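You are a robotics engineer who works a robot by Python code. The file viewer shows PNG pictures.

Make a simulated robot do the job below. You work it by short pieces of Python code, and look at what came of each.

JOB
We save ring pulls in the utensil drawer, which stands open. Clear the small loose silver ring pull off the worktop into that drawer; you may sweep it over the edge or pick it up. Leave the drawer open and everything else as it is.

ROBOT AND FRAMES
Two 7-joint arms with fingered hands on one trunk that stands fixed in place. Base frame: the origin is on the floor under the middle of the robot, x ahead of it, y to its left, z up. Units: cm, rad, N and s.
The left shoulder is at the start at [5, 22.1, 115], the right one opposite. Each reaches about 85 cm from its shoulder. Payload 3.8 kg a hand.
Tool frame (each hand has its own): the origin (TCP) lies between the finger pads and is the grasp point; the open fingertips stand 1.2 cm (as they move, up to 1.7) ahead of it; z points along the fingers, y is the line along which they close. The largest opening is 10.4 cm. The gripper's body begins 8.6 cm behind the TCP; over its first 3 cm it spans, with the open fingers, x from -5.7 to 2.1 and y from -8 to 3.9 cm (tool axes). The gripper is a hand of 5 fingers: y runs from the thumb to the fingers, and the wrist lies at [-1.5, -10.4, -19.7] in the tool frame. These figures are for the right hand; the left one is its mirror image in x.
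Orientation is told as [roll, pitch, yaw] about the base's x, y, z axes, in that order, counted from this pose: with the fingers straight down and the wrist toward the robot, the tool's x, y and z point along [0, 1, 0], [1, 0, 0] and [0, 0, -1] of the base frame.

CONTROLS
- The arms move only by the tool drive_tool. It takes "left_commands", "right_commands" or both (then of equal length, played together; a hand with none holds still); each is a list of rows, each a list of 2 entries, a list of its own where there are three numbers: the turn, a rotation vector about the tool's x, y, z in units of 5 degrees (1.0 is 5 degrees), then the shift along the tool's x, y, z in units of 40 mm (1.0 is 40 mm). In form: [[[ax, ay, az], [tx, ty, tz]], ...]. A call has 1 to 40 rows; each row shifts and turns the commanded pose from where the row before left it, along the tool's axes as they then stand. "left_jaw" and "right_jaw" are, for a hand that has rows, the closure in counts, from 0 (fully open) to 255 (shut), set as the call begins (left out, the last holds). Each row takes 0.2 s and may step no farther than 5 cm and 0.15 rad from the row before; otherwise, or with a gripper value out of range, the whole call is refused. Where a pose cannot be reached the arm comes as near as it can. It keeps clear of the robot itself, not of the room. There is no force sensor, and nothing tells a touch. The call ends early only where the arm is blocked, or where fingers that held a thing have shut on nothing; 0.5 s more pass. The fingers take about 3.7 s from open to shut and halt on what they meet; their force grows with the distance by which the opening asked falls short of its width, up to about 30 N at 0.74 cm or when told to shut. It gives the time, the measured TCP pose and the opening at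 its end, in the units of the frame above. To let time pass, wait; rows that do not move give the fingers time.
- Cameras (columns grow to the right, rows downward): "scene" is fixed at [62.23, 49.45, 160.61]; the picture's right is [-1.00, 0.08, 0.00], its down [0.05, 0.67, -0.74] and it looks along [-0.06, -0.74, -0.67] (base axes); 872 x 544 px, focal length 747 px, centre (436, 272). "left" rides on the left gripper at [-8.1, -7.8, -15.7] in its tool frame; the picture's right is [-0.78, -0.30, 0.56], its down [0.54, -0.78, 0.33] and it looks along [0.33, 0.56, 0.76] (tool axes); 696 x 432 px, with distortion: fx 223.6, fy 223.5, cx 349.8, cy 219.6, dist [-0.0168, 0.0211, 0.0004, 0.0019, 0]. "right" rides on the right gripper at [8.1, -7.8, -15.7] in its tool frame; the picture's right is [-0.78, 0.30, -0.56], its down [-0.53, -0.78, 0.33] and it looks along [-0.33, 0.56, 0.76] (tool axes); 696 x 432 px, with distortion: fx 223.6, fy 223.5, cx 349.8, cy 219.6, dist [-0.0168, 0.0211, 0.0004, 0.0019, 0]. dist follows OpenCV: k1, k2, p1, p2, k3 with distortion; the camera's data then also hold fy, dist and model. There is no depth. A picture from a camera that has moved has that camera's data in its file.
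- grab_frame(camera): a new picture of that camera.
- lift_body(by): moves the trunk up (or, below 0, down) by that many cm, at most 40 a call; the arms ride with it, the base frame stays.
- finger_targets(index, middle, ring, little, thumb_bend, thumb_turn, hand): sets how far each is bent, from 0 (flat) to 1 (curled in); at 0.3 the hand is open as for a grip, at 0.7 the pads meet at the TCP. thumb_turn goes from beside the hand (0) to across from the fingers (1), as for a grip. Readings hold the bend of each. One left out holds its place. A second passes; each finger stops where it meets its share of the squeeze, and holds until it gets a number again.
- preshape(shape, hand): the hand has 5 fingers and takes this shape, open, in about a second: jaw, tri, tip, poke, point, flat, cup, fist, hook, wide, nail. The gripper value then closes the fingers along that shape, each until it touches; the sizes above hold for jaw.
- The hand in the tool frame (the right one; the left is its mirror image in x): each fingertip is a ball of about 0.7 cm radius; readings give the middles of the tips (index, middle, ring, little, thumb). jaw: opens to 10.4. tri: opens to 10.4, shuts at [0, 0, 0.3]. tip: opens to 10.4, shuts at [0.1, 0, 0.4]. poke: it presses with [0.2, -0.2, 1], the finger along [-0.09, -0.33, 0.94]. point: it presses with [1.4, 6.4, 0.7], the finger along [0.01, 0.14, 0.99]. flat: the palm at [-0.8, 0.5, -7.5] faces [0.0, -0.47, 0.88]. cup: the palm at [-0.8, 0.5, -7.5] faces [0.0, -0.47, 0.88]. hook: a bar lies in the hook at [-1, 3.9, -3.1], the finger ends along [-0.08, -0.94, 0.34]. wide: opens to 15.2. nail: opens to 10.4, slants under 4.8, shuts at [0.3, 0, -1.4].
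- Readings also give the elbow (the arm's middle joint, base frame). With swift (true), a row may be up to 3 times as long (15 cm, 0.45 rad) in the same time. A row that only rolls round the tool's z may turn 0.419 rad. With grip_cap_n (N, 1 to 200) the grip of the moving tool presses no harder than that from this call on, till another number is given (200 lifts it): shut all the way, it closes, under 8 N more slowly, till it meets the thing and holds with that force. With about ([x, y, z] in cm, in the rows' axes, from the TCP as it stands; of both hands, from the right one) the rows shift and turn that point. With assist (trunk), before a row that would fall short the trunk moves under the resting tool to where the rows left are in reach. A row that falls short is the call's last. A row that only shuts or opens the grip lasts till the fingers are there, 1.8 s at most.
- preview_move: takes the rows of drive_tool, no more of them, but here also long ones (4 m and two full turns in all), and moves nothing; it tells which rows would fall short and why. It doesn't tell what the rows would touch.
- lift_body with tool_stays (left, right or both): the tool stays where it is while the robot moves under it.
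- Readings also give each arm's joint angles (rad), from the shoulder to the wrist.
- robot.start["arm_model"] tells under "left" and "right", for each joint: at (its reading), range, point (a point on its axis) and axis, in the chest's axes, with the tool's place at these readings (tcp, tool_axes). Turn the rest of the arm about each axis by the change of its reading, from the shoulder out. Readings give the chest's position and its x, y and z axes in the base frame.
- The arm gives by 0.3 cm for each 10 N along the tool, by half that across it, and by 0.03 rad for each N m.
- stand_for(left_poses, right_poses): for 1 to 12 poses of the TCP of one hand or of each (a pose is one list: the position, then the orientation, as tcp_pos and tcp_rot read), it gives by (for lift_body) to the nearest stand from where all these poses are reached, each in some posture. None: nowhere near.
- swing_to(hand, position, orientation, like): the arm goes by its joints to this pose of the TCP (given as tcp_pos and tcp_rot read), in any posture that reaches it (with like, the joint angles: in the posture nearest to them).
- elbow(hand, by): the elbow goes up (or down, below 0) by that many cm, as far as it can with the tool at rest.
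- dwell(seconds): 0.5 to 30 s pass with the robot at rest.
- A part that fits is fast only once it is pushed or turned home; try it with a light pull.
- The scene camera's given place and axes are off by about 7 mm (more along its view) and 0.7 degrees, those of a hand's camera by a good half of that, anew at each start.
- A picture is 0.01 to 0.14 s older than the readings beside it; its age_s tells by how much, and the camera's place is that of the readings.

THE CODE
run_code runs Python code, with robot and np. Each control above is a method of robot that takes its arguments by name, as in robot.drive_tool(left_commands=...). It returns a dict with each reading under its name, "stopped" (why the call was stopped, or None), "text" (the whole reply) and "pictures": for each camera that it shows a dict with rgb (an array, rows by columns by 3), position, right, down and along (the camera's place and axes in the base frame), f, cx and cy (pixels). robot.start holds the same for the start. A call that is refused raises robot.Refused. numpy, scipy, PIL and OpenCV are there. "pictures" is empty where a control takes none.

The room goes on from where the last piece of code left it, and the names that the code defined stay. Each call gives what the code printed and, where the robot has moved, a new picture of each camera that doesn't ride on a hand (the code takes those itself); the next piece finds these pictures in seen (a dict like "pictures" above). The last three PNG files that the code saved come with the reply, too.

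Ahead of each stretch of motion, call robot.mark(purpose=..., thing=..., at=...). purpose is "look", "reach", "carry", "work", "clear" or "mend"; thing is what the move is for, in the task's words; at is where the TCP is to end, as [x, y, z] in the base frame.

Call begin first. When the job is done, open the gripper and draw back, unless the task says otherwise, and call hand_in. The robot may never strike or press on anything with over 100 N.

Request:
begin()

```text
The code runs in /workdir/runs/start0.
clock: 0.0
left_tcp_pos: [50.31, 13.51, 107.79]
left_tcp_rot: [0.0, 0.001, 0.001]
left_width: 10.36
left_shape: jaw
left_bend: [0.3, 0.3, 0.3, 0.3, 0.3, 0.97]
left_fingertips: [[-0.59, 5.79, 0.25], [1.07, 5.92, 0.39], [2.82, 5.98, 0.06], [4.32, 5.7, -1.89], [-0.02, -5.89, 0.16]]
left_joint angles: [1.189, 0.529, -0.572, 2.03, 0.73, -2.009, 0.791]
left_elbow: [28.61, 35.61, 104.04]
right_tcp_pos: [51.07, -34.5, 114.71]
right_tcp_rot: [0.0, -0.001, 0.0]
right_width: 10.36
right_shape: jaw
right_bend: [0.3, 0.3, 0.3, 0.3, 0.3, 0.97]
right_fingertips: [[0.62, 5.8, 0.28], [-1.11, 5.88, 0.36], [-2.84, 5.95, 0.03], [-4.27, 5.69, -1.91], [0.04, -5.89, 0.22]]
right_joint angles: [-0.005, 2.093, 0.415, 1.815, 1.85, -1.073, 0.478]
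right_elbow: [9.69, -46.96, 129.78]
trunk travel left (down, up): [-22.8, 22.9]
chest position: [1.01, -0.09, 115.6]
chest axes: [[0.9904, 0.0, -0.138], [0.0, 1.0, 0.0001], [0.138, 0.0, 0.9904]]
at 0 s; pictures: scene
```

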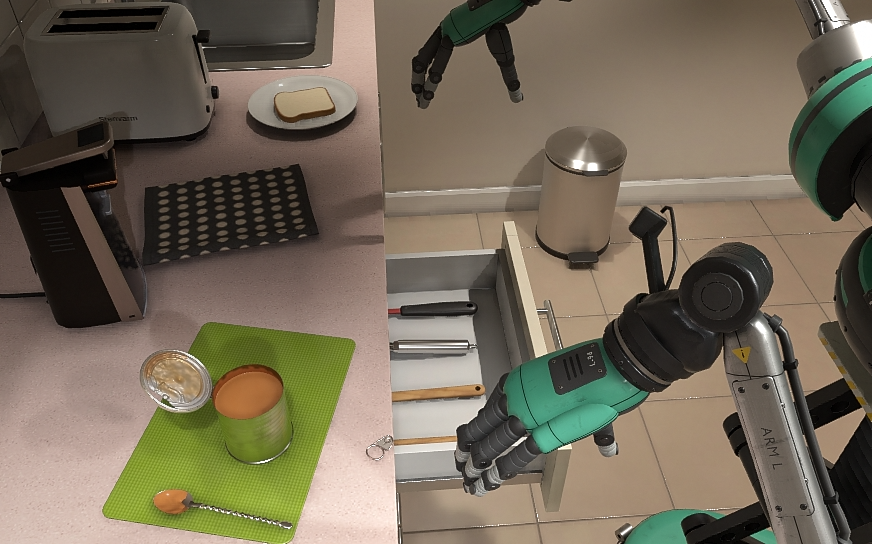

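```python
from PIL import Image
import numpy as np
print(robot.start.keys())
P={}
for c in ['scene','left','right']:
    r=robot.grab_frame(camera=c)
    p=r['pictures'][c]; P[c]=p
    print(c,{k:v for k,v in p.items() if k!='rgb'})
Image.fromarray(P['scene']['rgb']).crop((330,380,530,530)).resize((1200,900),Image.BICUBIC).save('a.png')
Image.fromarray(P['left']['rgb']).resize((1392,864),Image.BICUBIC).save('b.png')
Image.fromarray(P['right']['rgb']).resize((1392,864),Image.BICUBIC).save('c.png')
print(robot.start['arm_model'])
```

```text
dict_keys(['stopped', 'text', 'clock', 'left_tcp_pos', 'left_tcp_rot', 'left_width', 'left_shape', 'left_bend', 'left_fingertips', 'left_joint angles', 'left_elbow', 'right_tcp_pos', 'right_tcp_rot', 'right_width', 'right_shape', 'right_bend', 'right_fingertips', 'right_joint angles', 'right_elbow', 'trunk travel left (down, up)', 'chest position', 'chest axes', 'pictures', 'arm_model'])
scene {'position': array([ 62.23,  49.45, 160.61]), 'right': array([-0.997,  0.077,  0.   ]), 'down': array([ 0.0516,  0.6687, -0.7418]), 'along': array([-0.0571, -0.7396, -0.6706]), 'f': 747.3, 'cx': 436.0, 'cy': 272.0, 'age_s': 0.086}
left {'position': array([ 42.58,   5.42, 123.5 ]), 'right': array([-0.2964, -0.7763, -0.5562]), 'down': array([-0.7786,  0.5338, -0.33  ]), 'along': array([ 0.5532,  0.3352, -0.7627]), 'f': 223.6, 'cx': 349.8, 'cy': 219.6, 'fy': 223.5, 'dist': array([-0.0168,  0.0211,  0.0004,  0.0019,  0.    ]), 'model': 'radial', 'age_s': 0.09}
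right {'position': array([ 43.29, -26.26, 130.44]), 'right': array([ 0.2951, -0.7763,  0.557 ]), 'down': array([-0.7764, -0.5346, -0.3338]), 'along': array([ 0.5569, -0.3339, -0.7605]), 'f': 223.6, 'cx': 349.8, 'cy': 219.6, 'fy': 223.5, 'dist': array([-0.0168,  0.0211,  0.0004,  0.0019,  0.    ]), 'model': 'radial', 'age_s': 0.072}
{'left': {'at': [1.18944, 0.52831, -0.57264, 2.02947, 0.72885, -2.00922, 0.79011], 'range': [[-1.15192, 2.96706], [-0.40143, 2.56563], [-2.56563, 2.56563], [0.03491, 2.51327], [-2.86234, 2.86234], [-2.00713, 2.00713], [-3.00197, 3.00197]], 'point': [[3.97, 15.21, 0.02], [3.97, 22.12, 0.02], [10.99, 26.53, -2.79], [29.06, 35.45, -7.35], [33.53, 29.43, 0.56], [36.93, 15.09, 17.31], [40.81, 15.1, 13.41]], 'axis': [[0.0, -1.0, 0.0], [0.372, 0.0, 0.9282], [-0.8017, -0.504, 0.3213], [0.1917, -0.726, -0.6605], [-0.1526, 0.6427, -0.7507], [-0.5028, -0.7045, -0.5009], [-0.7055, -0.0004, 0.7087]], 'slides': [False, False, False, False, False, False, False], 'tcp': [49.98, 13.6, -0.8], 'tool_axes': [[-0.001, 1.0, -0.0004], [0.9906, 0.001, 0.137], [0.137, -0.0003, -0.9906]]}, 'right': {'at': [-0.00576, 2.09213, 0.41486, 1.81462, 1.8504, -1.07408, 0.47822], 'range': [[-1.15192, 2.96706], [-0.40143, 2.56563], [-2.56563, 2.56563], [0.03491, 2.51327], [-2.86234, 2.86234], [-2.00713, 2.00713], [-3.00197, 3.00197]], 'point': [[3.97, -15.2, 0.02], [3.97, -22.1, 0.02], [3.99, -29.7, 4.39], [6.76, -46.83, 15.59], [16.76, -44.94, 19.51], [36.59, -35.93, 24.28], [40.48, -35.93, 20.39]], 'axis': [[0.0, -1.0, 0.0], [-1.0, 0.0, 0.0056], [0.0028, -0.8672, 0.498], [-0.3987, 0.4558, 0.7958], [0.8893, 0.4041, 0.2141], [0.3253, -0.8881, 0.3248], [0.7064, -0.0001, -0.7078]], 'slides': [False, False, False, False, False, False, False], 'tcp': [49.66, -34.43, 6.19], 'tool_axes':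 [[0.0005, 1.0, 0.0003], [0.9904, -0.0005, 0.1382], [0.1382, 0.0002, -0.9904]]}}
at 0 s; pictures: a.png, b.png, c.png
```

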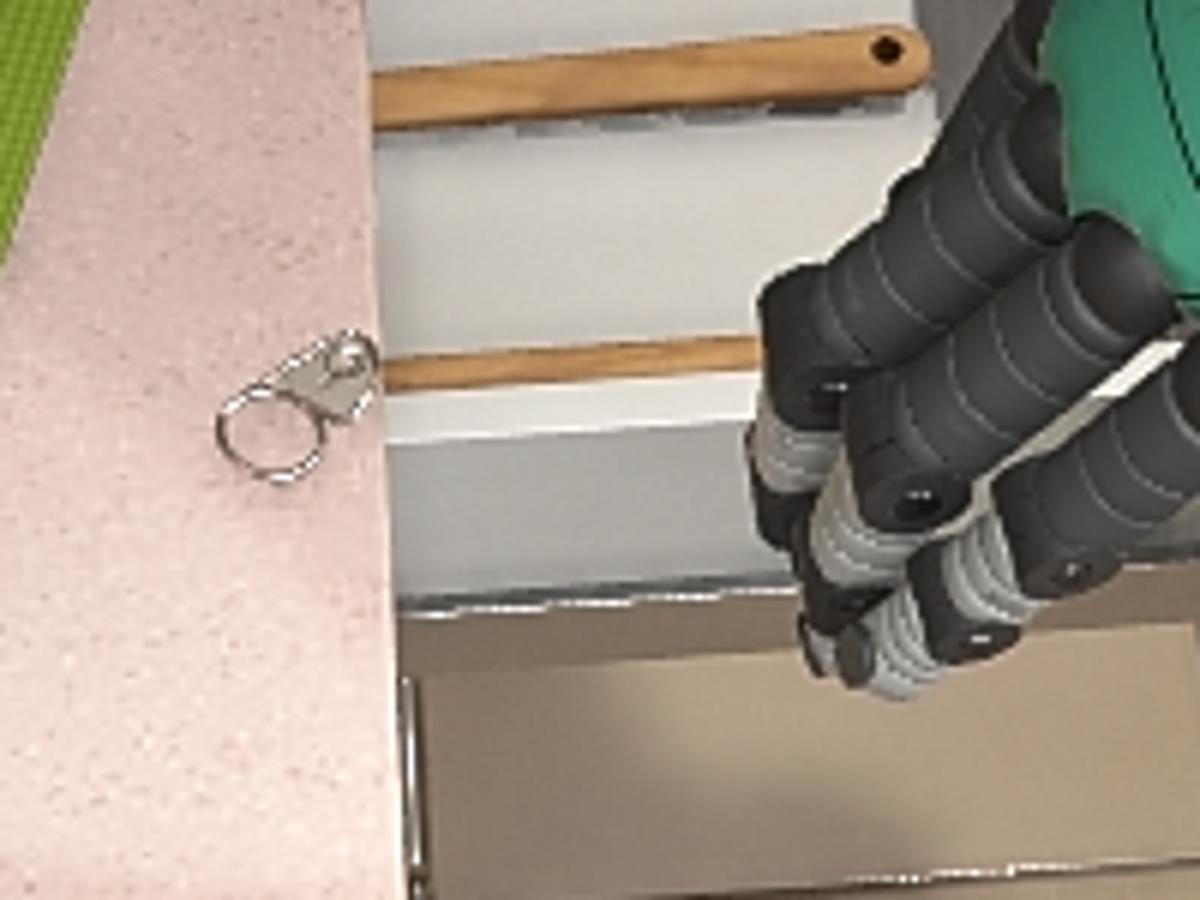

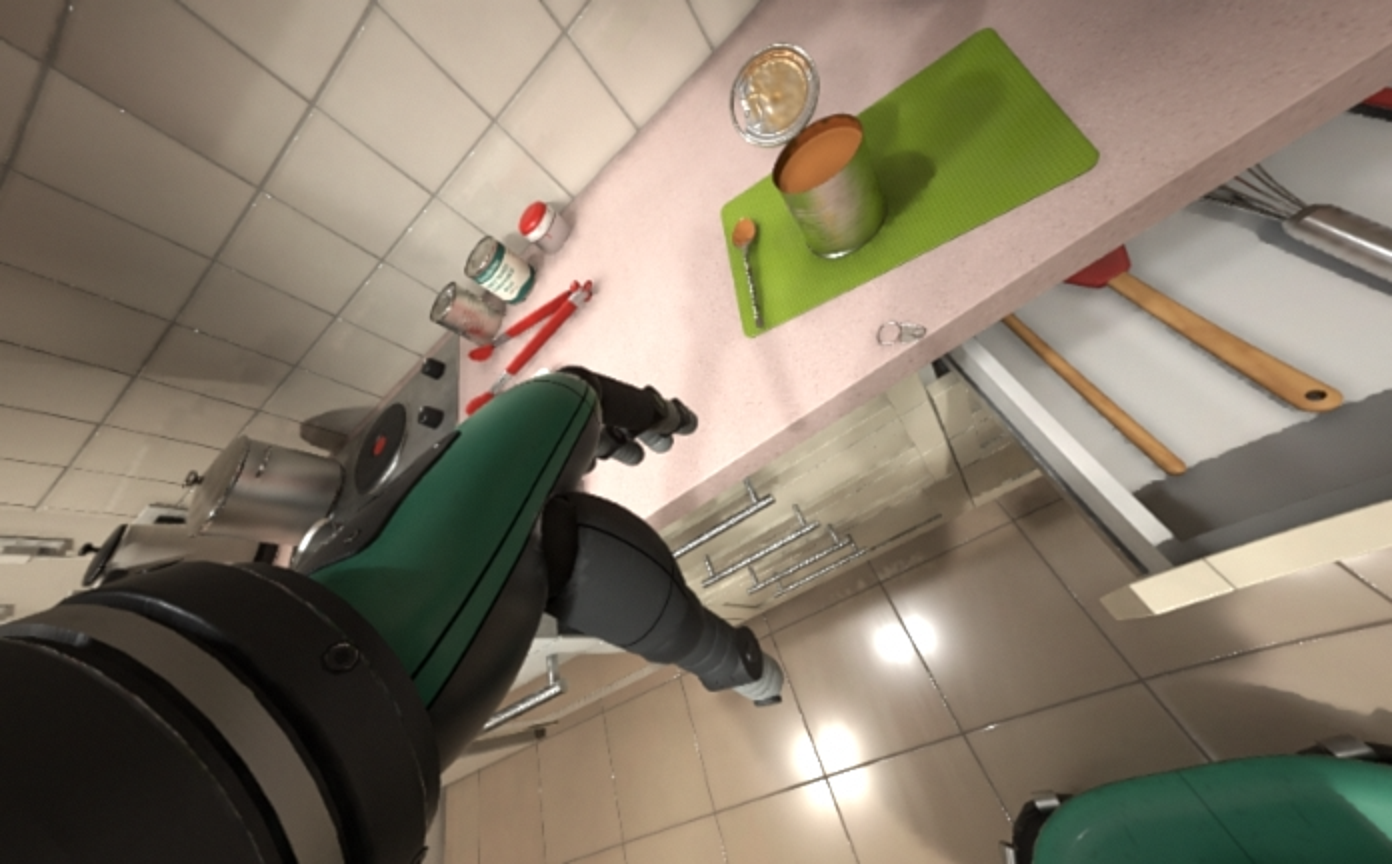

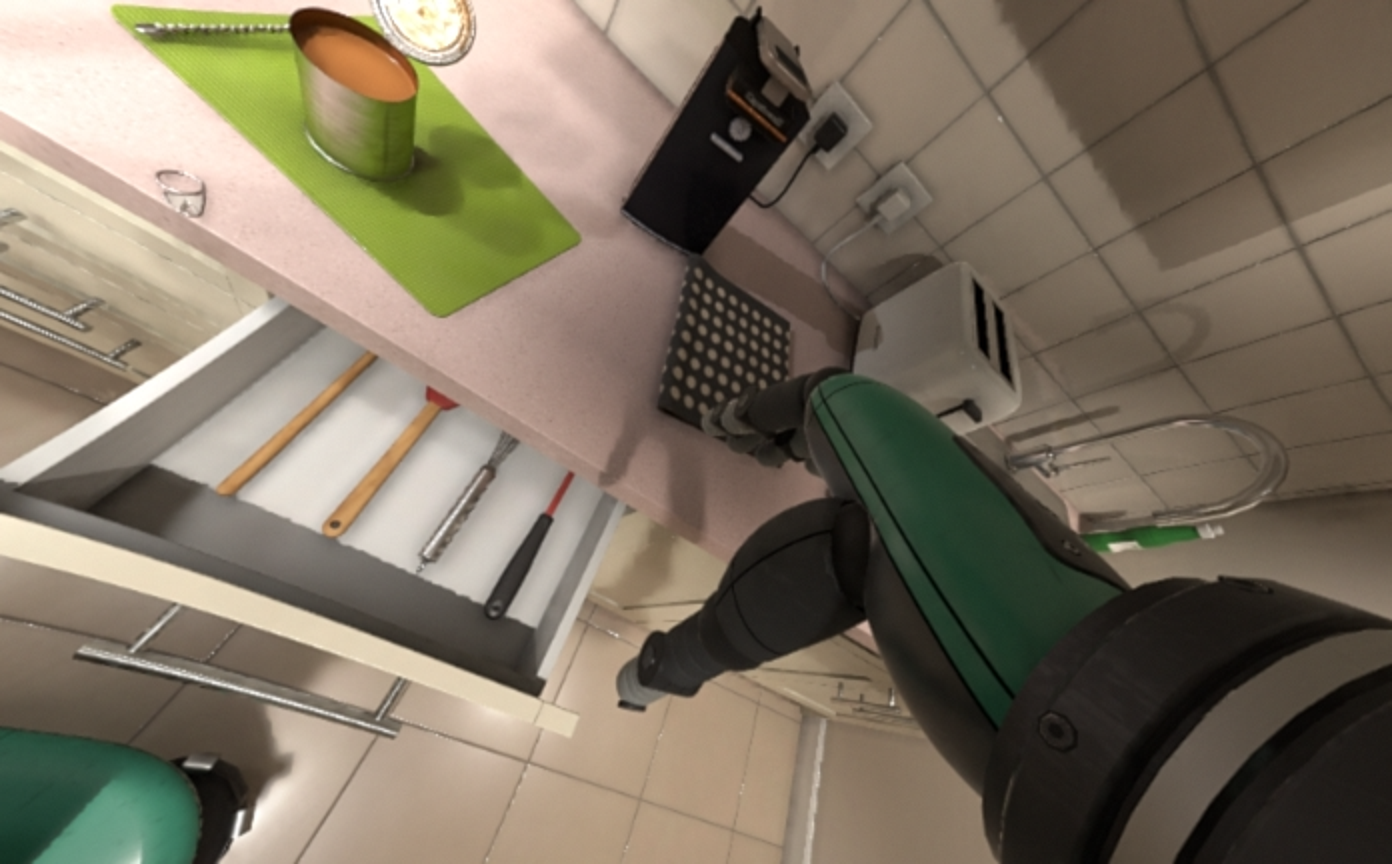

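```python
import cv2
from PIL import ImageDraw
def crop(p,box,s,name,step=10):
    im=Image.fromarray(p['rgb']).crop(box).resize(((box[2]-box[0])*s,(box[3]-box[1])*s),Image.BICUBIC)
    d=ImageDraw.Draw(im)
    for x in range((box[0]//step+1)*step,box[2],step):
        X=(x-box[0]+0.5)*s; d.line([X,0,X,8],fill=(0,0,255)); d.text((X+2,8),str(x),fill=(0,0,255))
    for y in range((box[1]//step+1)*step,box[3],step):
        Y=(y-box[1]+0.5)*s; d.line([0,Y,8,Y],fill=(0,0,255)); d.text((10,Y-4),str(y),fill=(0,0,255))
    im.save(name)
crop(P['scene'],(350,420,410,480),16,'a.png')
crop(P['left'],(425,140,485,200),16,'b.png')
crop(P['right'],(60,70,120,130),16,'c.png')
```

```text
at 0 s; pictures: a.png, b.png, c.png
```

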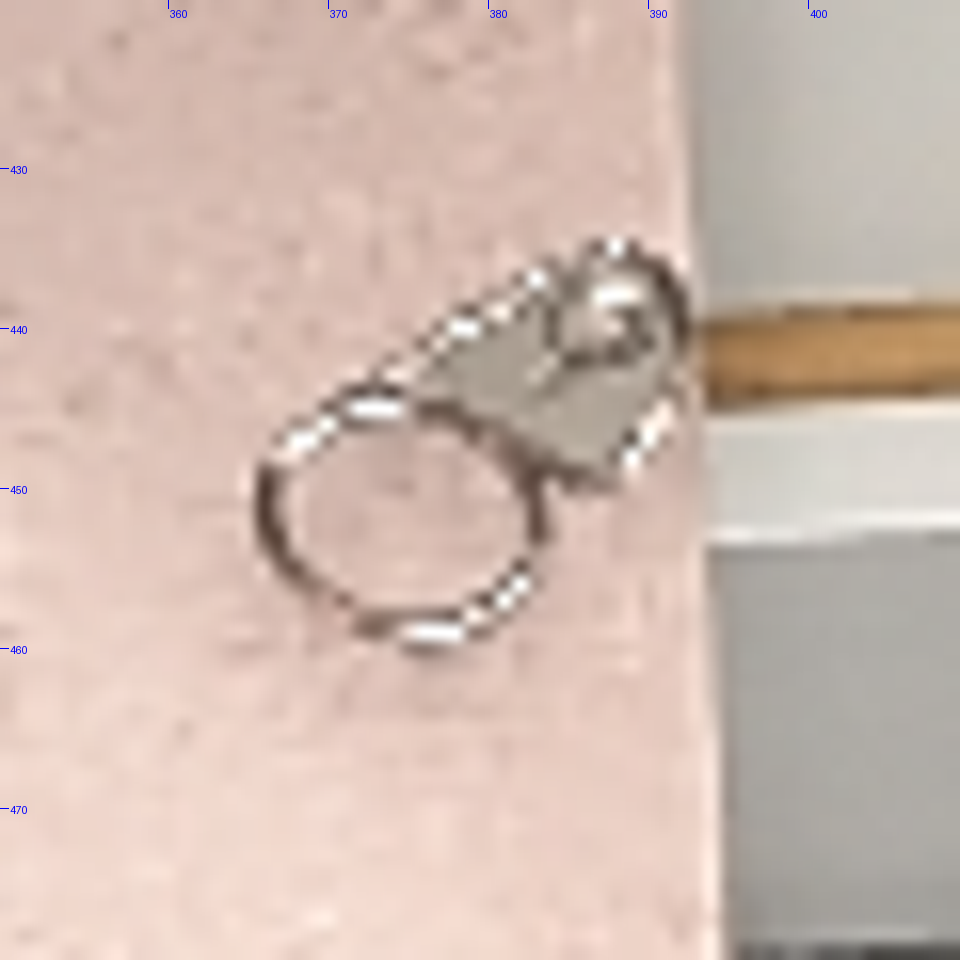

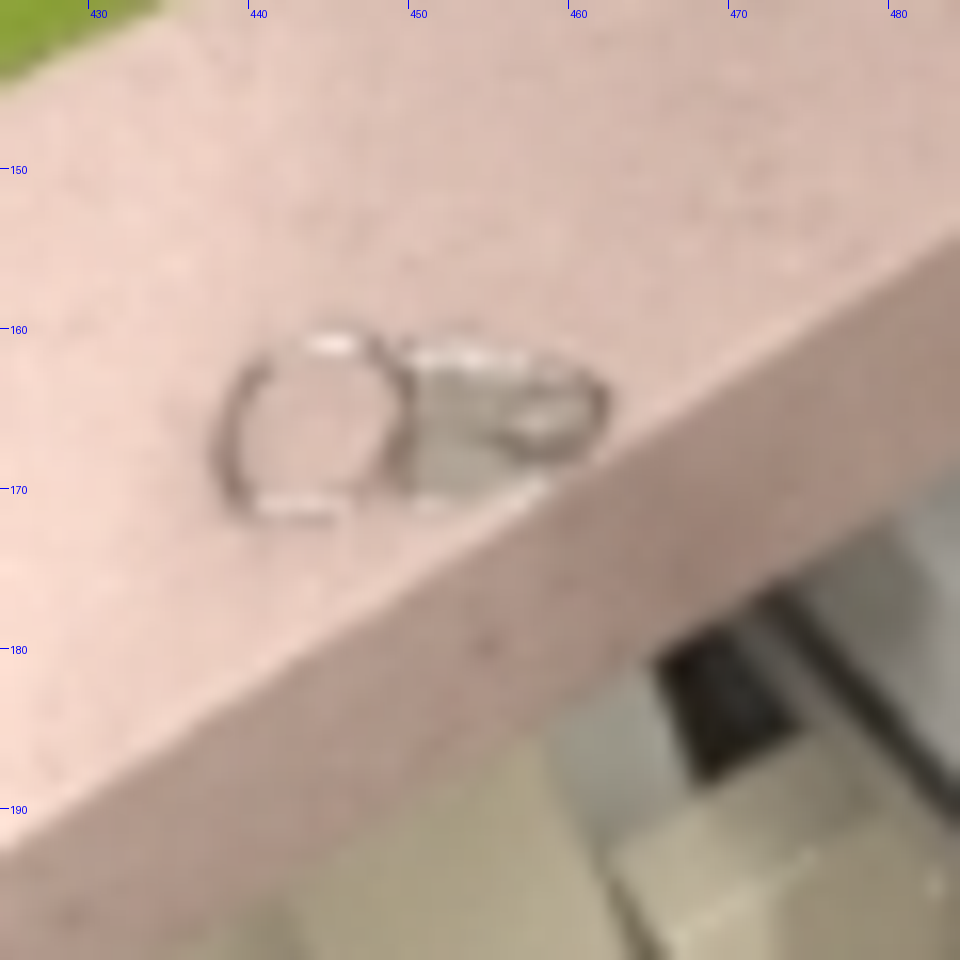

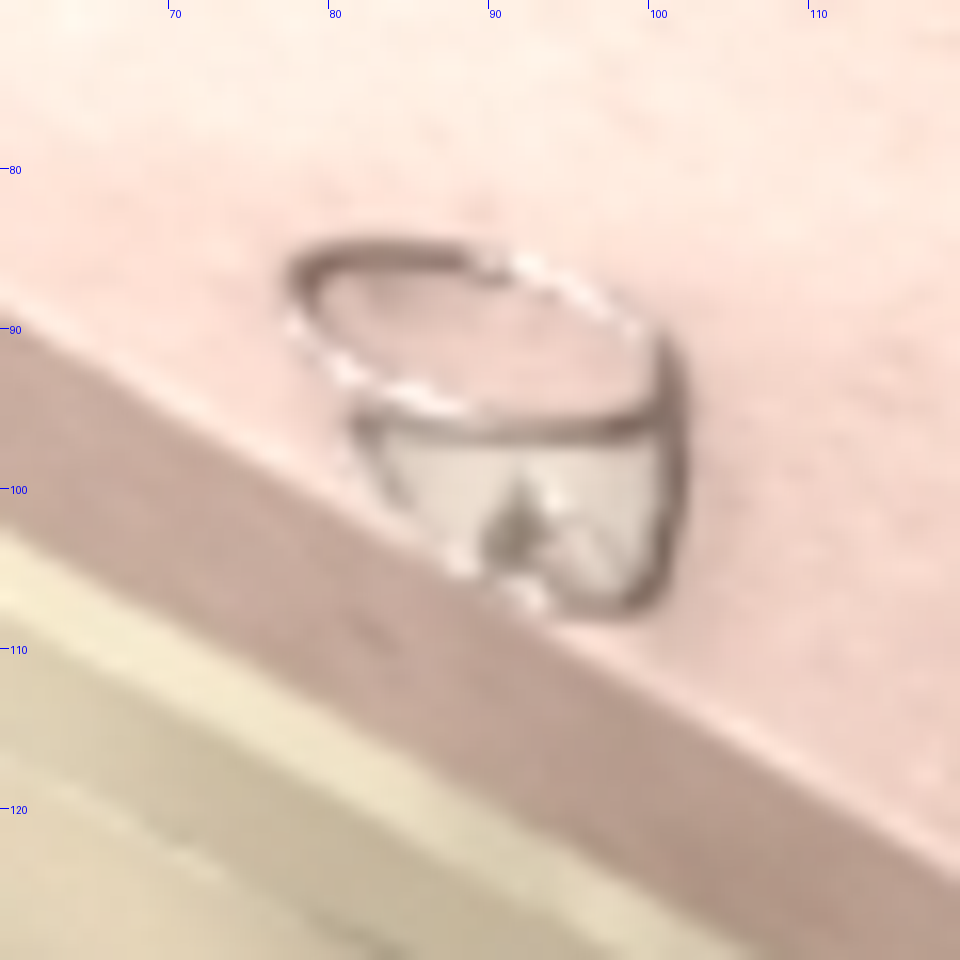

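```python
def ray(p,u,v):
    if 'dist' in p:
        K=np.array([[p['f'],0,p['cx']],[0,p['fy'],p['cy']],[0,0,1]])
        x,y=cv2.undistortPointsIter(np.array([[[u,v]]],float),K,np.array(p['dist']),None,None,(3,100,1e-9))[0,0]
    else: x,y=(u-p['cx'])/p['f'],(v-p['cy'])/p['f']
    d=x*p['right']+y*p['down']+p['along']
    return np.array(p['position']),d/np.linalg.norm(d)
def proj(p,X):
    X=np.atleast_2d(X)-p['position']
    c=np.stack([X@p['right'],X@p['down'],X@p['along']],1)
    if 'dist' in p:
        K=np.array([[p['f'],0,p['cx']],[0,p['fy'],p['cy']],[0,0,1]])
        return cv2.projectPoints(c,np.zeros(3),np.zeros(3),K,np.array(p['dist']))[0][:,0]
    return c[:,:2]/c[:,2:]*p['f']+[p['cx'],p['cy']]
def tri(obs):
    A=np.zeros((3,3));b=np.zeros(3);R=[]
    for p,u,v in obs:
        o,d=ray(p,u,v);M=np.eye(3)-np.outer(d,d);A+=M;b+=M@o;R.append((o,M))
    X=np.linalg.solve(A,b)
    return X.round(2),[round(float(np.linalg.norm(M@(X-o))),2) for o,M in R]
def onz(p,u,v,z):
    o,d=ray(p,u,v);return o+d*(z-o[2])/d[2]
S,L,R=P['scene'],P['left'],P['right']
pts={'ring':[(S,374.6,451.8),(L,444.2,166),(R,89.7,91)],
'rivet':[(S,387.2,439.3),(L,458,165.5),(R,95,103.5)],
'mat1':[(S,355,340),(L,549.5,79),(R,220,158.5)],
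'mat2':[(S,204,322),(L,495,13),(R,291,120)],
'spoon end':[(S,291,525),(L,379.5,162.5),(R,69,14.5)],
'spatula hole':[(S,477.5,388),(L,658.5,197.5),(R,167.5,262)],
}
for k,o in pts.items():
    print(k,tri(o),tri(o[:2]),tri(o[1:]),tri(o[::2]))
crop(S,(370,200,600,530),4,'a.png',20)
crop(L,(440,120,696,340),5,'b.png',20)
crop(R,(0,120,340,400),4,'c.png',20)
```

```text
ring (array([64.9 ,  1.35, 90.78]), [0.39, 0.43, 0.32]) (array([65.23,  0.88, 89.89]), [0.16, 0.16]) (array([64.34,  1.2 , 91.37]), [0.2, 0.2]) (array([65.06,  1.57, 90.94]), [0.25, 0.25])
rivet (array([63.53, -0.19, 90.82]), [0.33, 0.43, 0.29]) (array([63.8 , -0.67, 89.93]), [0.13, 0.13]) (array([63.06, -0.31, 91.36]), [0.23, 0.23]) (array([6.369e+01, 2.000e-02, 9.097e+01]), [0.18, 0.18])
mat1 (array([ 67.25, -15.76,  90.59]), [0.26, 0.33, 0.2]) (array([ 67.57, -16.47,  89.8 ]), [0.01, 0.01]) (array([ 66.83, -15.71,  91.03]), [0.14, 0.14]) (array([ 67.39, -15.6 ,  90.62]), [0.14, 0.14])
mat2 (array([ 86.9 , -20.72,  90.26]), [0.31, 0.53, 0.34]) (array([ 87.55, -21.69,  89.32]), [0.0, 0.0]) (array([ 85.95, -20.56,  90.9 ]), [0.29, 0.29]) (array([ 87.05, -20.45,  90.43]), [0.13, 0.13])
spoon end (array([73.55,  9.76, 91.29]), [0.25, 0.38, 0.29]) (array([73.81,  9.51, 90.7 ]), [0.13, 0.13]) (array([72.97,  9.51, 91.78]), [0.24, 0.24]) (array([73.63,  9.94, 91.52]), [0.14, 0.14])
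spatula hole (array([ 50.49, -18.06,  76.66]), [0.58, 0.46, 0.3]) (array([ 50.63, -19.67,  74.33]), [0.22, 0.22]) (array([ 50.1 , -17.94,  77.39]), [0.12, 0.12]) (array([ 50.69, -17.91,  76.64]), [0.39, 0.39])
at 0 s; pictures: a.png, b.png, c.png
```

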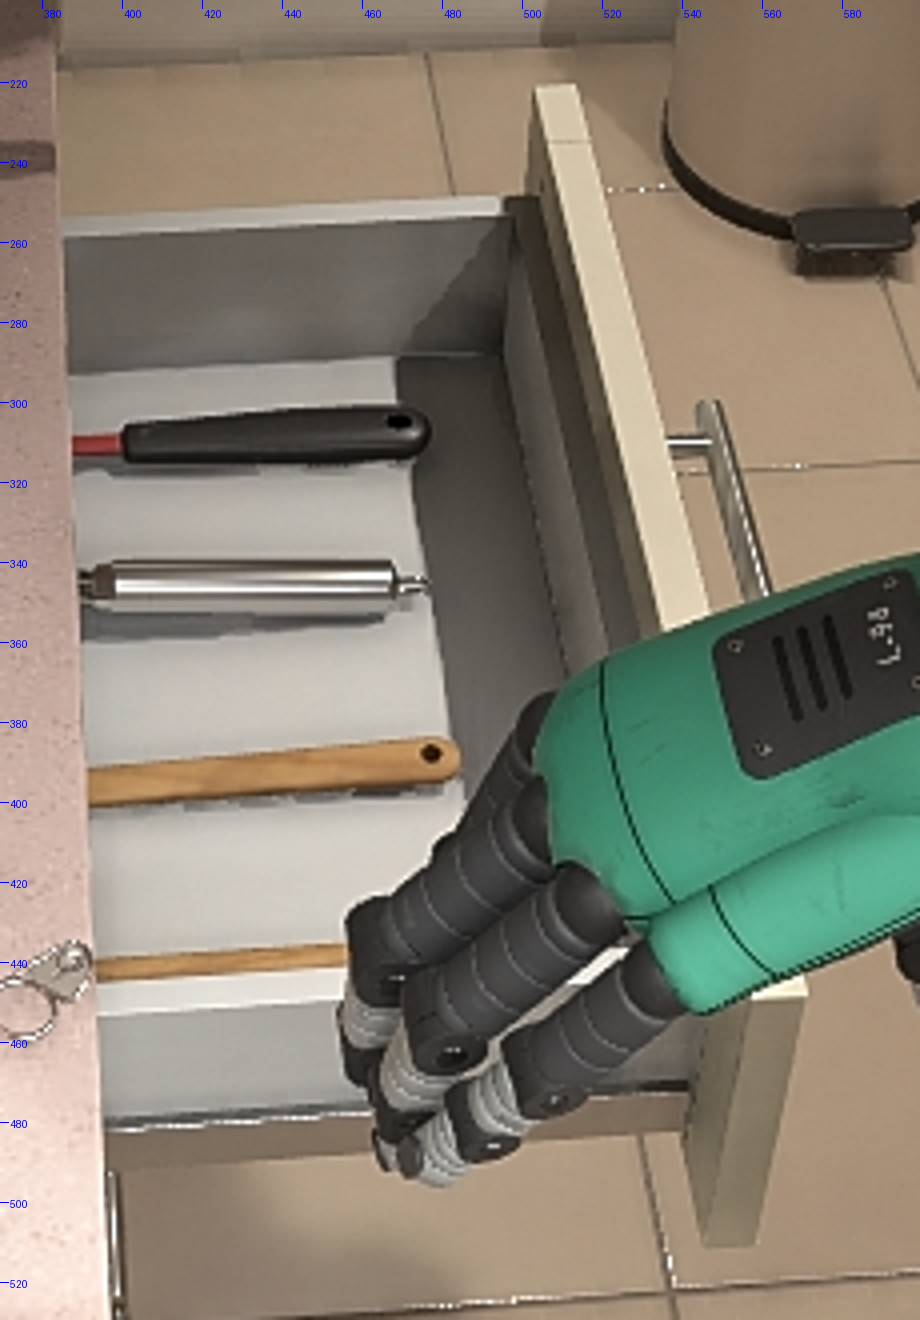

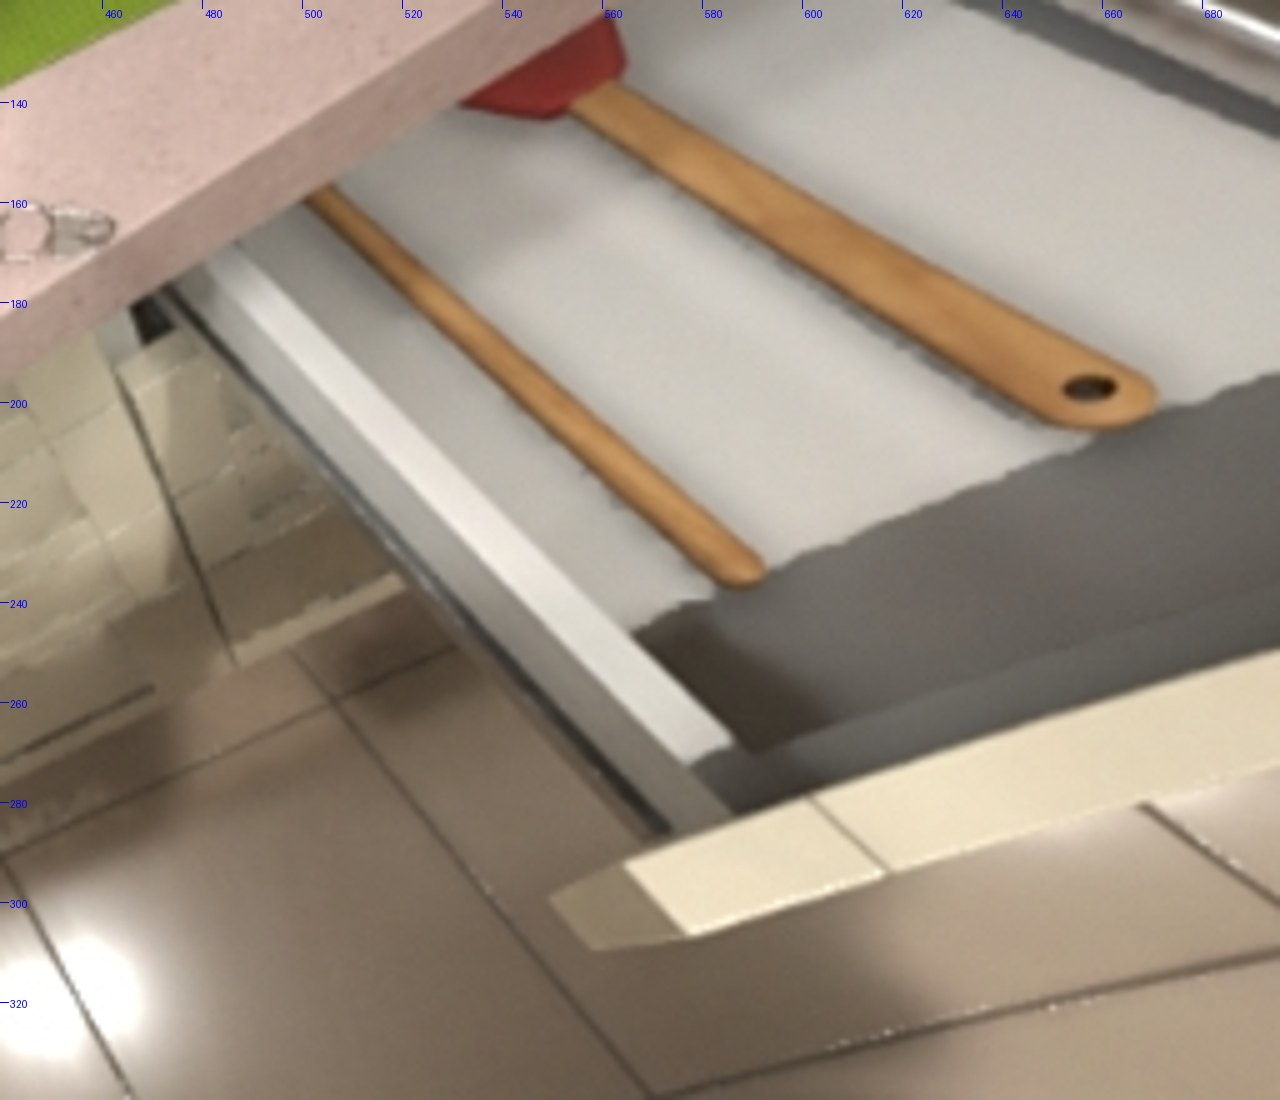

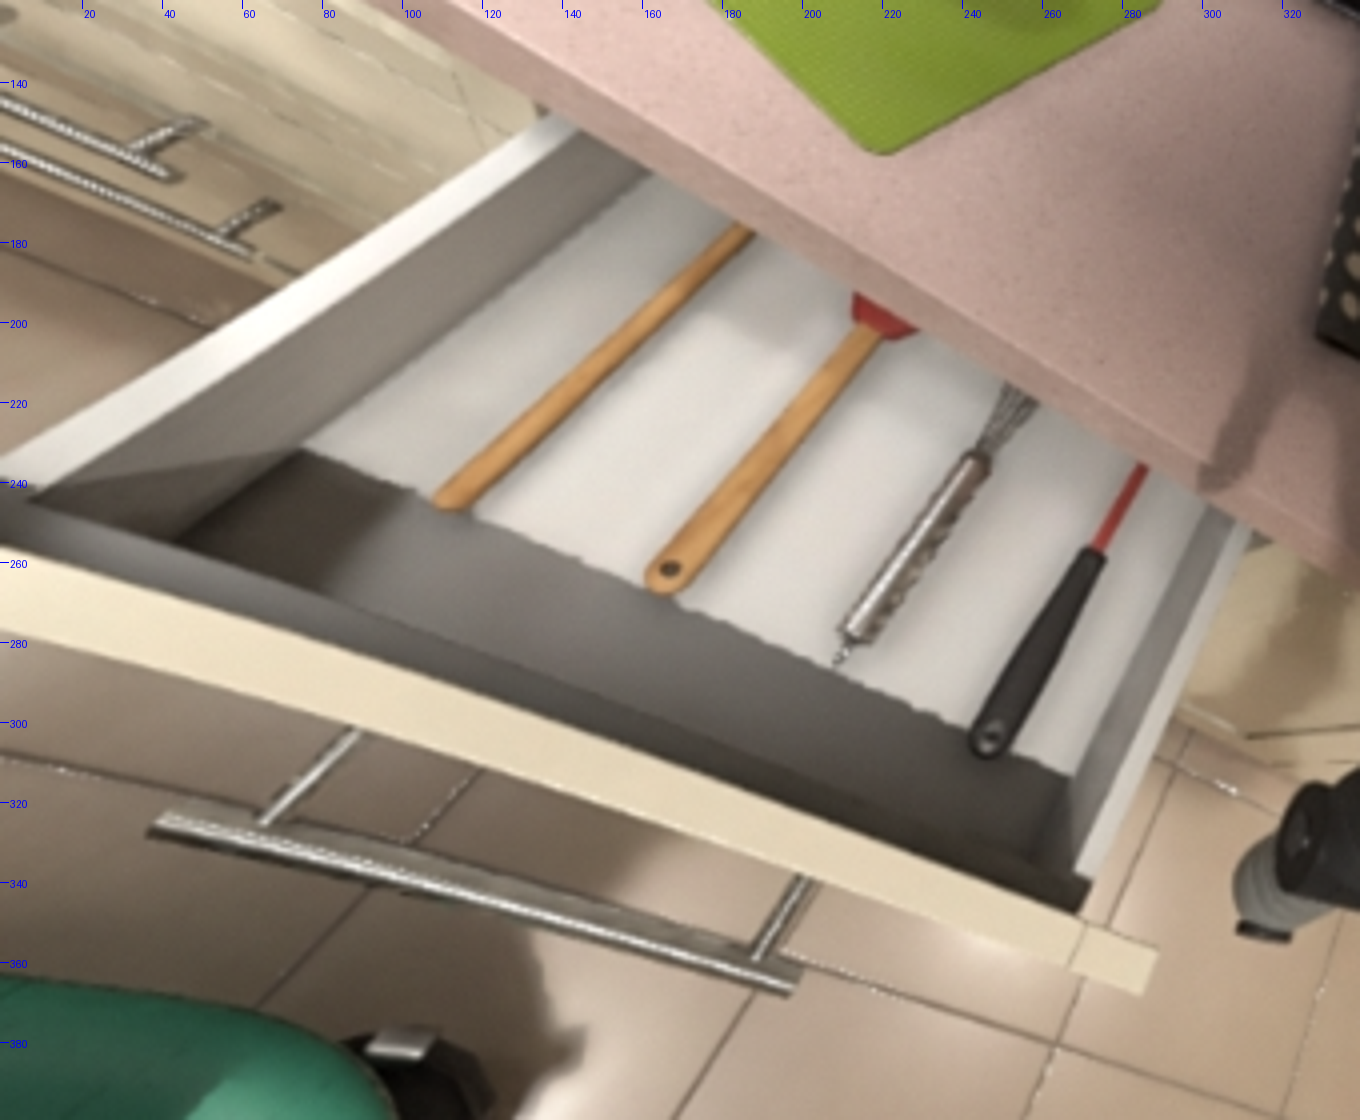

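```python
def c2p(box,s,X,Y): return (box[0]+X/s-0.5, box[1]+Y/s-0.5)
sS=lambda X,Y:(S,*c2p((370,200),4,X,Y))
sL=lambda X,Y:(L,*c2p((440,120),5,X,Y))
sR=lambda X,Y:(R,*c2p((0,120),4,X,Y))
pts.update({
'inner near left top':[sL(733,743),sR(32,497)],
'inner near right top':[sS(503,216),sR(1076,873)],
'front right top in':[sS(535,87),sR(1159,951)],
'front right top out':[sS(576,85),sR(1142,995)],
'front left top out':[sS(806,993),sL(690,936)],
'front left bot out':[sS(755,1246),sL(592,950)],
'front left bot in':[sS(704,1247),sL(549,897)],
'black hole':[sS(399,421),sR(990,738)],
'spoon w end':[sL(750,575),sR(445,503)],
'handle right':[sS(708,403),sR(795,980)],
'spatula hole':[sS(431,753),sL(1089,388),sR(669,569)],
})
for k,o in pts.items(): print(k,tri(o))
for z in (90,90.7):
  print(z)
  for uv in [(376,20),(383.5,240),(392.5,430),(394,470),(398,540)]: print('edge',onz(S,*uv,z).round(1))
  for uv in [(425,192.5),(484.5,154)]: print('edge L',onz(L,*uv,z).round(1))
  for uv in [(59.5,88.5),(119.5,124.5)]: print('edge R',onz(R,*uv,z).round(1))
  for uv in [(355,340),(289,543)]: print('mat',onz(S,*uv,z).round(1))
  print('can',onz(S,259,440,z).round(1))
```

```text
ring (array([64.9 ,  1.35, 90.78]), [0.39, 0.43, 0.32])
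rivet (array([63.53, -0.19, 90.82]), [0.33, 0.43, 0.29])
mat1 (array([ 67.25, -15.76,  90.59]), [0.26, 0.33, 0.2])
mat2 (array([ 86.9 , -20.72,  90.26]), [0.31, 0.53, 0.34])
spoon end (array([73.55,  9.76, 91.29]), [0.25, 0.38, 0.29])
spatula hole (array([ 50.52, -17.96,  76.82]), [0.6, 0.42, 0.34])
inner near left top (array([44.73, -4.69, 83.77]), [0.03, 0.03])
inner near right top (array([ 45.29, -40.48,  82.25]), [0.46, 0.46])
front right top in (array([ 43.6 , -44.59,  85.5 ]), [0.46, 0.46])
front right top out (array([ 41.9 , -44.58,  85.53]), [0.48, 0.48])
front left top out (array([41.8 , -1.05, 85.26]), [0.4, 0.4])
front left bot out (array([41.81, -0.96, 71.13]), [0.38, 0.38])
front left bot in (array([43.53, -0.99, 71.23]), [0.37, 0.37])
black hole (array([ 49.8 , -34.8 ,  76.55]), [0.61, 0.61])
spoon w end (array([49.05, -9.75, 77.32]), [0.11, 0.11])
handle right (array([ 38.24, -32.09,  79.51]), [0.48, 0.48])
90
edge [  63.2 -113.7   90. ]
edge [ 63.4 -36.1  90. ]
edge [63.2 -2.  90. ]
edge [63.3  3.3 90. ]
edge [63.1 11.5 90. ]
edge L [62.8  5.8 90. ]
edge L [62.8 -4.3 90. ]
edge R [63.2  3.7 90. ]
edge R [63.1 -2.9 90. ]
mat [ 67.6 -16.3  90. ]
mat [74.1 11.  90. ]
can [78.3 -1.8 90. ]
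90.7
edge [  63.2 -112.    90.7]
edge [ 63.4 -35.2  90.7]
edge [63.2 -1.5 90.7]
edge [63.2  3.8 90.7]
edge [63.1 11.9 90.7]
edge L [62.3  5.8 90.7]
edge L [62.4 -4.1 90.7]
edge R [62.9  3.2 90.7]
edge R [62.7 -3.3 90.7]
mat [ 67.5 -15.6  90.7]
mat [74.  11.3 90.7]
can [78.1 -1.3 90.7]
at 0 s; pictures: none, as the robot has not moved
```

```python
from scipy.optimize import least_squares
from scipy.spatial.transform import Rotation as Rot, Slerp
def corr(p,e):
    q=dict(p); A=np.stack([p['right'],p['down'],p['along']],1)
    q['position']=p['position']+A@e[:3]
    A2=A@Rot.from_rotvec(e[3:]).as_matrix()
    q['right'],q['down'],q['along']=A2.T
    return q
S['cam']=0;L['cam']=1;R['cam']=2
sig=np.array([[.5,.5,.9,.008,.008,.008],[.3,.3,.45,.005,.005,.005],[.3,.3,.45,.005,.005,.005]])
def BA(pts,extra=None,px=0.7):
    ks=list(pts); X0=np.array([tri(pts[k])[0] for k in ks])
    def f(x):
        E=x[:18].reshape(3,6)*sig; X=x[18:].reshape(-1,3); r=[x[:18]]
        for k,Xi in zip(ks,X):
            for p,u,v in pts[k]: r.append((proj(corr(p,E[p['cam']]),Xi)[0]-[u,v])/px)
        if extra: r.append(extra(E,dict(zip(ks,X))))
        return np.concatenate(r)
    s=least_squares(f,np.r_[np.zeros(18),X0.ravel()],loss='soft_l1',f_scale=2)
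    C=np.linalg.inv(s.jac.T@s.jac); sd=np.sqrt(np.diag(C))[18:].reshape(-1,3)
    return s.x[:18].reshape(3,6)*sig,dict(zip(ks,s.x[18:].reshape(-1,3))),dict(zip(ks,sd)),s
E,X,sd,s=BA(pts)
print(E.round(3),s.cost)
for k in X: print(k,X[k].round(2),sd[k].round(2))
R0=np.array([[0,1,0],[1,0,0],[0,0,-1.]]).T
def RM(rpy): return Rot.from_euler('xyz',rpy).as_matrix()@R0
def rows_from(poses):
    out=[]
    for (p0,A0),(p1,A1) in zip(poses[:-1],poses[1:]):
        out.append([(Rot.from_matrix(A0.T@A1).as_rotvec()/np.radians(5)).tolist(),(A0.T@(np.array(p1)-p0)/4).tolist()])
    return out
def path(p0,r0,p1,r1,n,via=()):
    sl=Slerp([0,1],Rot.from_matrix([RM(r0),RM(r1)]))
    cp=[np.array(c,float) for c in [p0,*via,p1]]; out=[]
    for t in np.linspace(0,1,n+1):
        u=min(1,3*t*t-2*t**3); c=cp
        while len(c)>1: c=[a*(1-u)+b*u for a,b in zip(c[:-1],c[1:])]
        out.append((c[0],sl(u).as_matrix()))
    return out
st=robot.start
ps=path(st['left_tcp_pos'],st['left_tcp_rot'],[64.7,1.1,95],[0,0,-0.75],10)+path([64.7,1.1,95],[0,0,-.75],[64.7,1.1,89.5],[0,0,-.75],3)[1:]+path([64.7,1.1,89.5],[0,0,-.75],[65,-13,93],[0,0,-.75],5)[1:]+path([65,-13,93],[0,0,-.75],[55,-14,80],[0,0,-.75],8,via=[[55,-14,93]])[1:]
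print(robot.preview_move(left_commands=rows_from(ps))['text'])
```

```text
[[-0.051 -0.196 -0.266  0.002  0.008 -0.001]
 [-0.072 -0.05  -0.156  0.    -0.003 -0.001]
 [-0.129  0.079  0.252 -0.     0.002 -0.003]] 8.106321233080951
ring [64.62  1.18 90.95] [0.35 0.27 0.51]
rivet [63.24 -0.37 90.97] [0.35 0.27 0.51]
mat1 [ 66.85 -15.81  90.94] [0.38 0.28 0.53]
mat2 [ 86.35 -20.73  90.65] [0.55 0.34 0.55]
spoon end [73.24  9.54 91.39] [0.42 0.31 0.52]
spatula hole [ 50.23 -18.05  77.16] [0.31 0.31 0.71]
inner near left top [44.79 -4.79 83.31] [0.29 0.27 0.62]
inner near right top [ 44.86 -40.21  83.11] [0.32 0.52 0.8 ]
front right top in [ 43.21 -44.12  86.5 ] [0.32 0.59 0.8 ]
front right top out [ 41.54 -44.15  86.48] [0.32 0.59 0.81]
front left top out [41.56 -0.75 86.31] [0.28 0.28 0.64]
front left bot out [41.55 -0.63 72.4 ] [0.31 0.32 0.81]
front left bot in [43.25 -0.64 72.54] [0.31 0.32 0.8 ]
black hole [ 49.33 -34.72  77.28] [0.34 0.47 0.82]
spoon w end [49.15 -9.93 76.85] [0.31 0.29 0.72]
handle right [ 37.86 -32.12  80.01] [0.32 0.42 0.78]
every row is in reach
left fingertips at the last pose, as now bent (base frame): [[58.9, -18.3, 79.8], [60.2, -17.1, 79.7], [61.4, -16.0, 80.1], [62.2, -14.7, 82.0], [50.8, -9.9, 79.8]]
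at 0 s; pictures: scene
```

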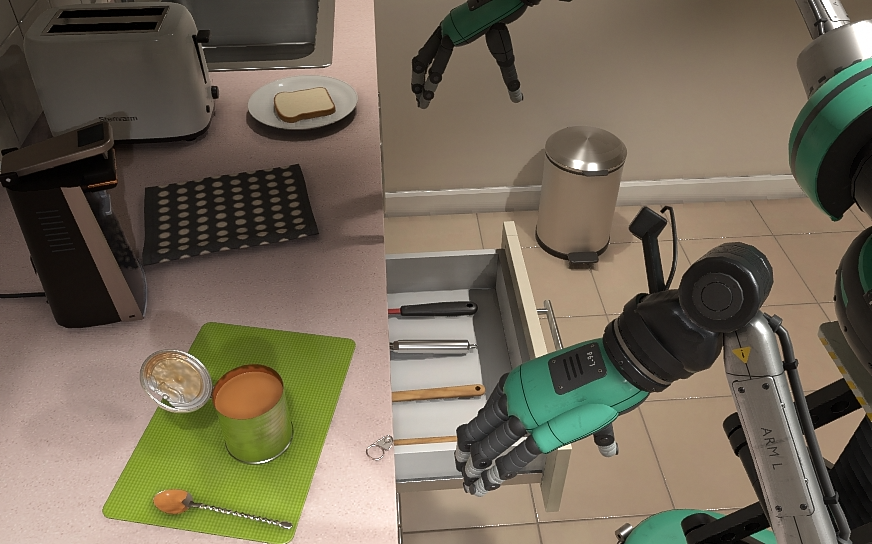

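```python
Sc,Lc,Rc=[corr(p,E[p['cam']]) for p in (S,L,R)]
def circ(c,r,n=(0,0,1),N=200):
    n=np.array(n,float);n/=np.linalg.norm(n);a=np.cross(n,[0,1,0]);a/=np.linalg.norm(a);b=np.cross(n,a)
    t=np.linspace(0,2*np.pi,N)[:,None];return np.array(c)+r*(np.cos(t)*a+np.sin(t)*b)
def fitc(obs,x0,tilt=False):
    def f(x):
        C=circ(x[:3],x[3],(x[4],x[5],1) if tilt else (0,0,1),1500);r=[]
        for p,uvs in obs:
            q=proj(p,C)
            for uv in uvs: r.append(np.linalg.norm(q-uv,axis=1).min())
        return r
    s=least_squares(f,x0,diff_step=1e-4);return s.x.round(3),round(s.cost,2)
print('can top',fitc([(Sc,[(213,397),(283,385),(250,365),(246,419)]),(Lc,[(387,88),(431.5,65),(415,57.5),(400,96.5)]),(Rc,[(144.5,9),(208.5,44),(160,4),(195,51)])],[78,-1,101,3.7]))
cs=lambda b,l:[c2p(b,16,*q) for q in l]
ob=[(Sc,cs((350,420),[(266,500),(300,440),(375,402),(470,425),(537,510),(510,595),(435,635),(305,585)])),
(Lc,cs((425,140),[(228,450),(260,372),(335,342),(405,400),(392,470),(300,510),(240,500)])),
(Rc,cs((60,70),[(300,285),(380,255),(520,268),(630,328),(668,390),(540,432),(420,398),(340,365)]))]
print('ring',fitc(ob,[64.6,1.2,91,.95,0.01,0.01],True))
for nm,q in dict(nose=(660,275),c1=(600,485),c2=(395,375),riv=(605,315)).items(): print(nm,onz(Sc,*c2p((350,420),16,*q),90.8).round(2))
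for nm,q in dict(nose=(605,410),c1=(400,505),c2=(410,350),riv=(540,415)).items(): print(nm,onz(Lc,*c2p((425,140),16,*q),90.8).round(2))
for nm,q in dict(nose=(620,610),c1=(355,420),c2=(665,350),riv=(570,545)).items(): print(nm,onz(Rc,*c2p((60,70),16,*q),90.8).round(2))
for z in (90.3,90.7,91):
  print(z,onz(Sc,393.3,450,z).round(2),onz(Lc,484.5,154,z).round(2),onz(Lc,425,192.5,z).round(2),onz(Rc,59.5,88.5,z).round(2),onz(Rc,119.5,124.5,z).round(2))
```

```text
can top (array([77.446, -1.91 , 98.949,  3.671]), np.float64(1.55))
ring (array([6.4623e+01, 1.1830e+00, 9.0939e+01, 9.3500e-01, 1.0000e-03,
       3.9000e-02]), np.float64(2.41))
nose [62.8 -0.8 90.8]
c1 [63.28  0.92 90.8 ]
c2 [64.67 -0.1  90.8 ]
riv [63.19 -0.49 90.8 ]
nose [62.95 -0.89 90.8 ]
c1 [63.32  1.01 90.8 ]
c2 [6.478e+01 5.000e-02 9.080e+01]
riv [63.31 -0.44 90.8 ]
nose [63.12 -0.81 90.8 ]
c1 [63.4   1.14 90.8 ]
c2 [65.61  0.75 90.8 ]
riv [63.42 -0.24 90.8 ]
90.3 [62.58  0.65 90.3 ] [62.79 -4.19 90.3 ] [62.75  5.81 90.3 ] [62.9   3.07 90.3 ] [62.79 -3.42 90.3 ]
90.7 [62.58  0.93 90.7 ] [62.54 -4.07 90.7 ] [62.51  5.81 90.7 ] [62.7   2.77 90.7 ] [62.59 -3.65 90.7 ]
91 [62.58  1.13 91.  ] [62.36 -3.99 91.  ] [62.33  5.81 91.  ] [62.56  2.55 91.  ] [62.44 -3.82 91.  ]
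at 0 s; pictures: none, as the robot has not moved
```

```python
robot.mark(purpose='reach',thing='silver ring pull',at=[64.5,1.0,92.3])
r=robot.preshape(shape='nail',hand='left');print(r['text'])
p=robot.grab_frame(camera='left')['pictures']['left']
Image.fromarray(p['rgb']).resize((1392,864),Image.BICUBIC).save('b.png')
```

```text
clock: 0.9
left_tcp_pos: [50.3, 13.51, 107.79]
left_tcp_rot: [0.0, 0.001, 0.001]
left_width: 10.36
left_shape: nail
left_bend: [0.31, 0.9, 0.92, 0.92, 0.3, 0.97]
left_fingertips: [[-0.02, 5.79, 0.29], [0.88, -0.37, -4.23], [2.48, -0.82, -5.13], [3.61, -0.93, -5.65], [-0.02, -5.89, 0.16]]
left_joint angles: [1.189, 0.529, -0.572, 2.03, 0.728, -2.009, 0.791]
left_elbow: [28.61, 35.61, 104.04]
right_tcp_pos: [51.06, -34.5, 114.71]
right_tcp_rot: [0.0, -0.001, 0.0]
right_width: 10.36
right_shape: jaw
right_bend: [0.3, 0.3, 0.3, 0.3, 0.3, 0.97]
right_fingertips: [[0.62, 5.8, 0.28], [-1.11, 5.88, 0.36], [-2.84, 5.95, 0.03], [-4.27, 5.69, -1.91], [0.04, -5.89, 0.22]]
right_joint angles: [-0.005, 2.093, 0.415, 1.815, 1.85, -1.073, 0.478]
right_elbow: [9.69, -46.96, 129.78]
trunk travel left (down, up): [-22.8, 22.9]
chest position: [1.01, -0.09, 115.6]
chest axes: [[0.9904, 0.0, -0.1379], [0.0, 1.0, 0.0001], [0.1379, -0.0001, 0.9904]]
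at 1 s; pictures: scene, b.png
```

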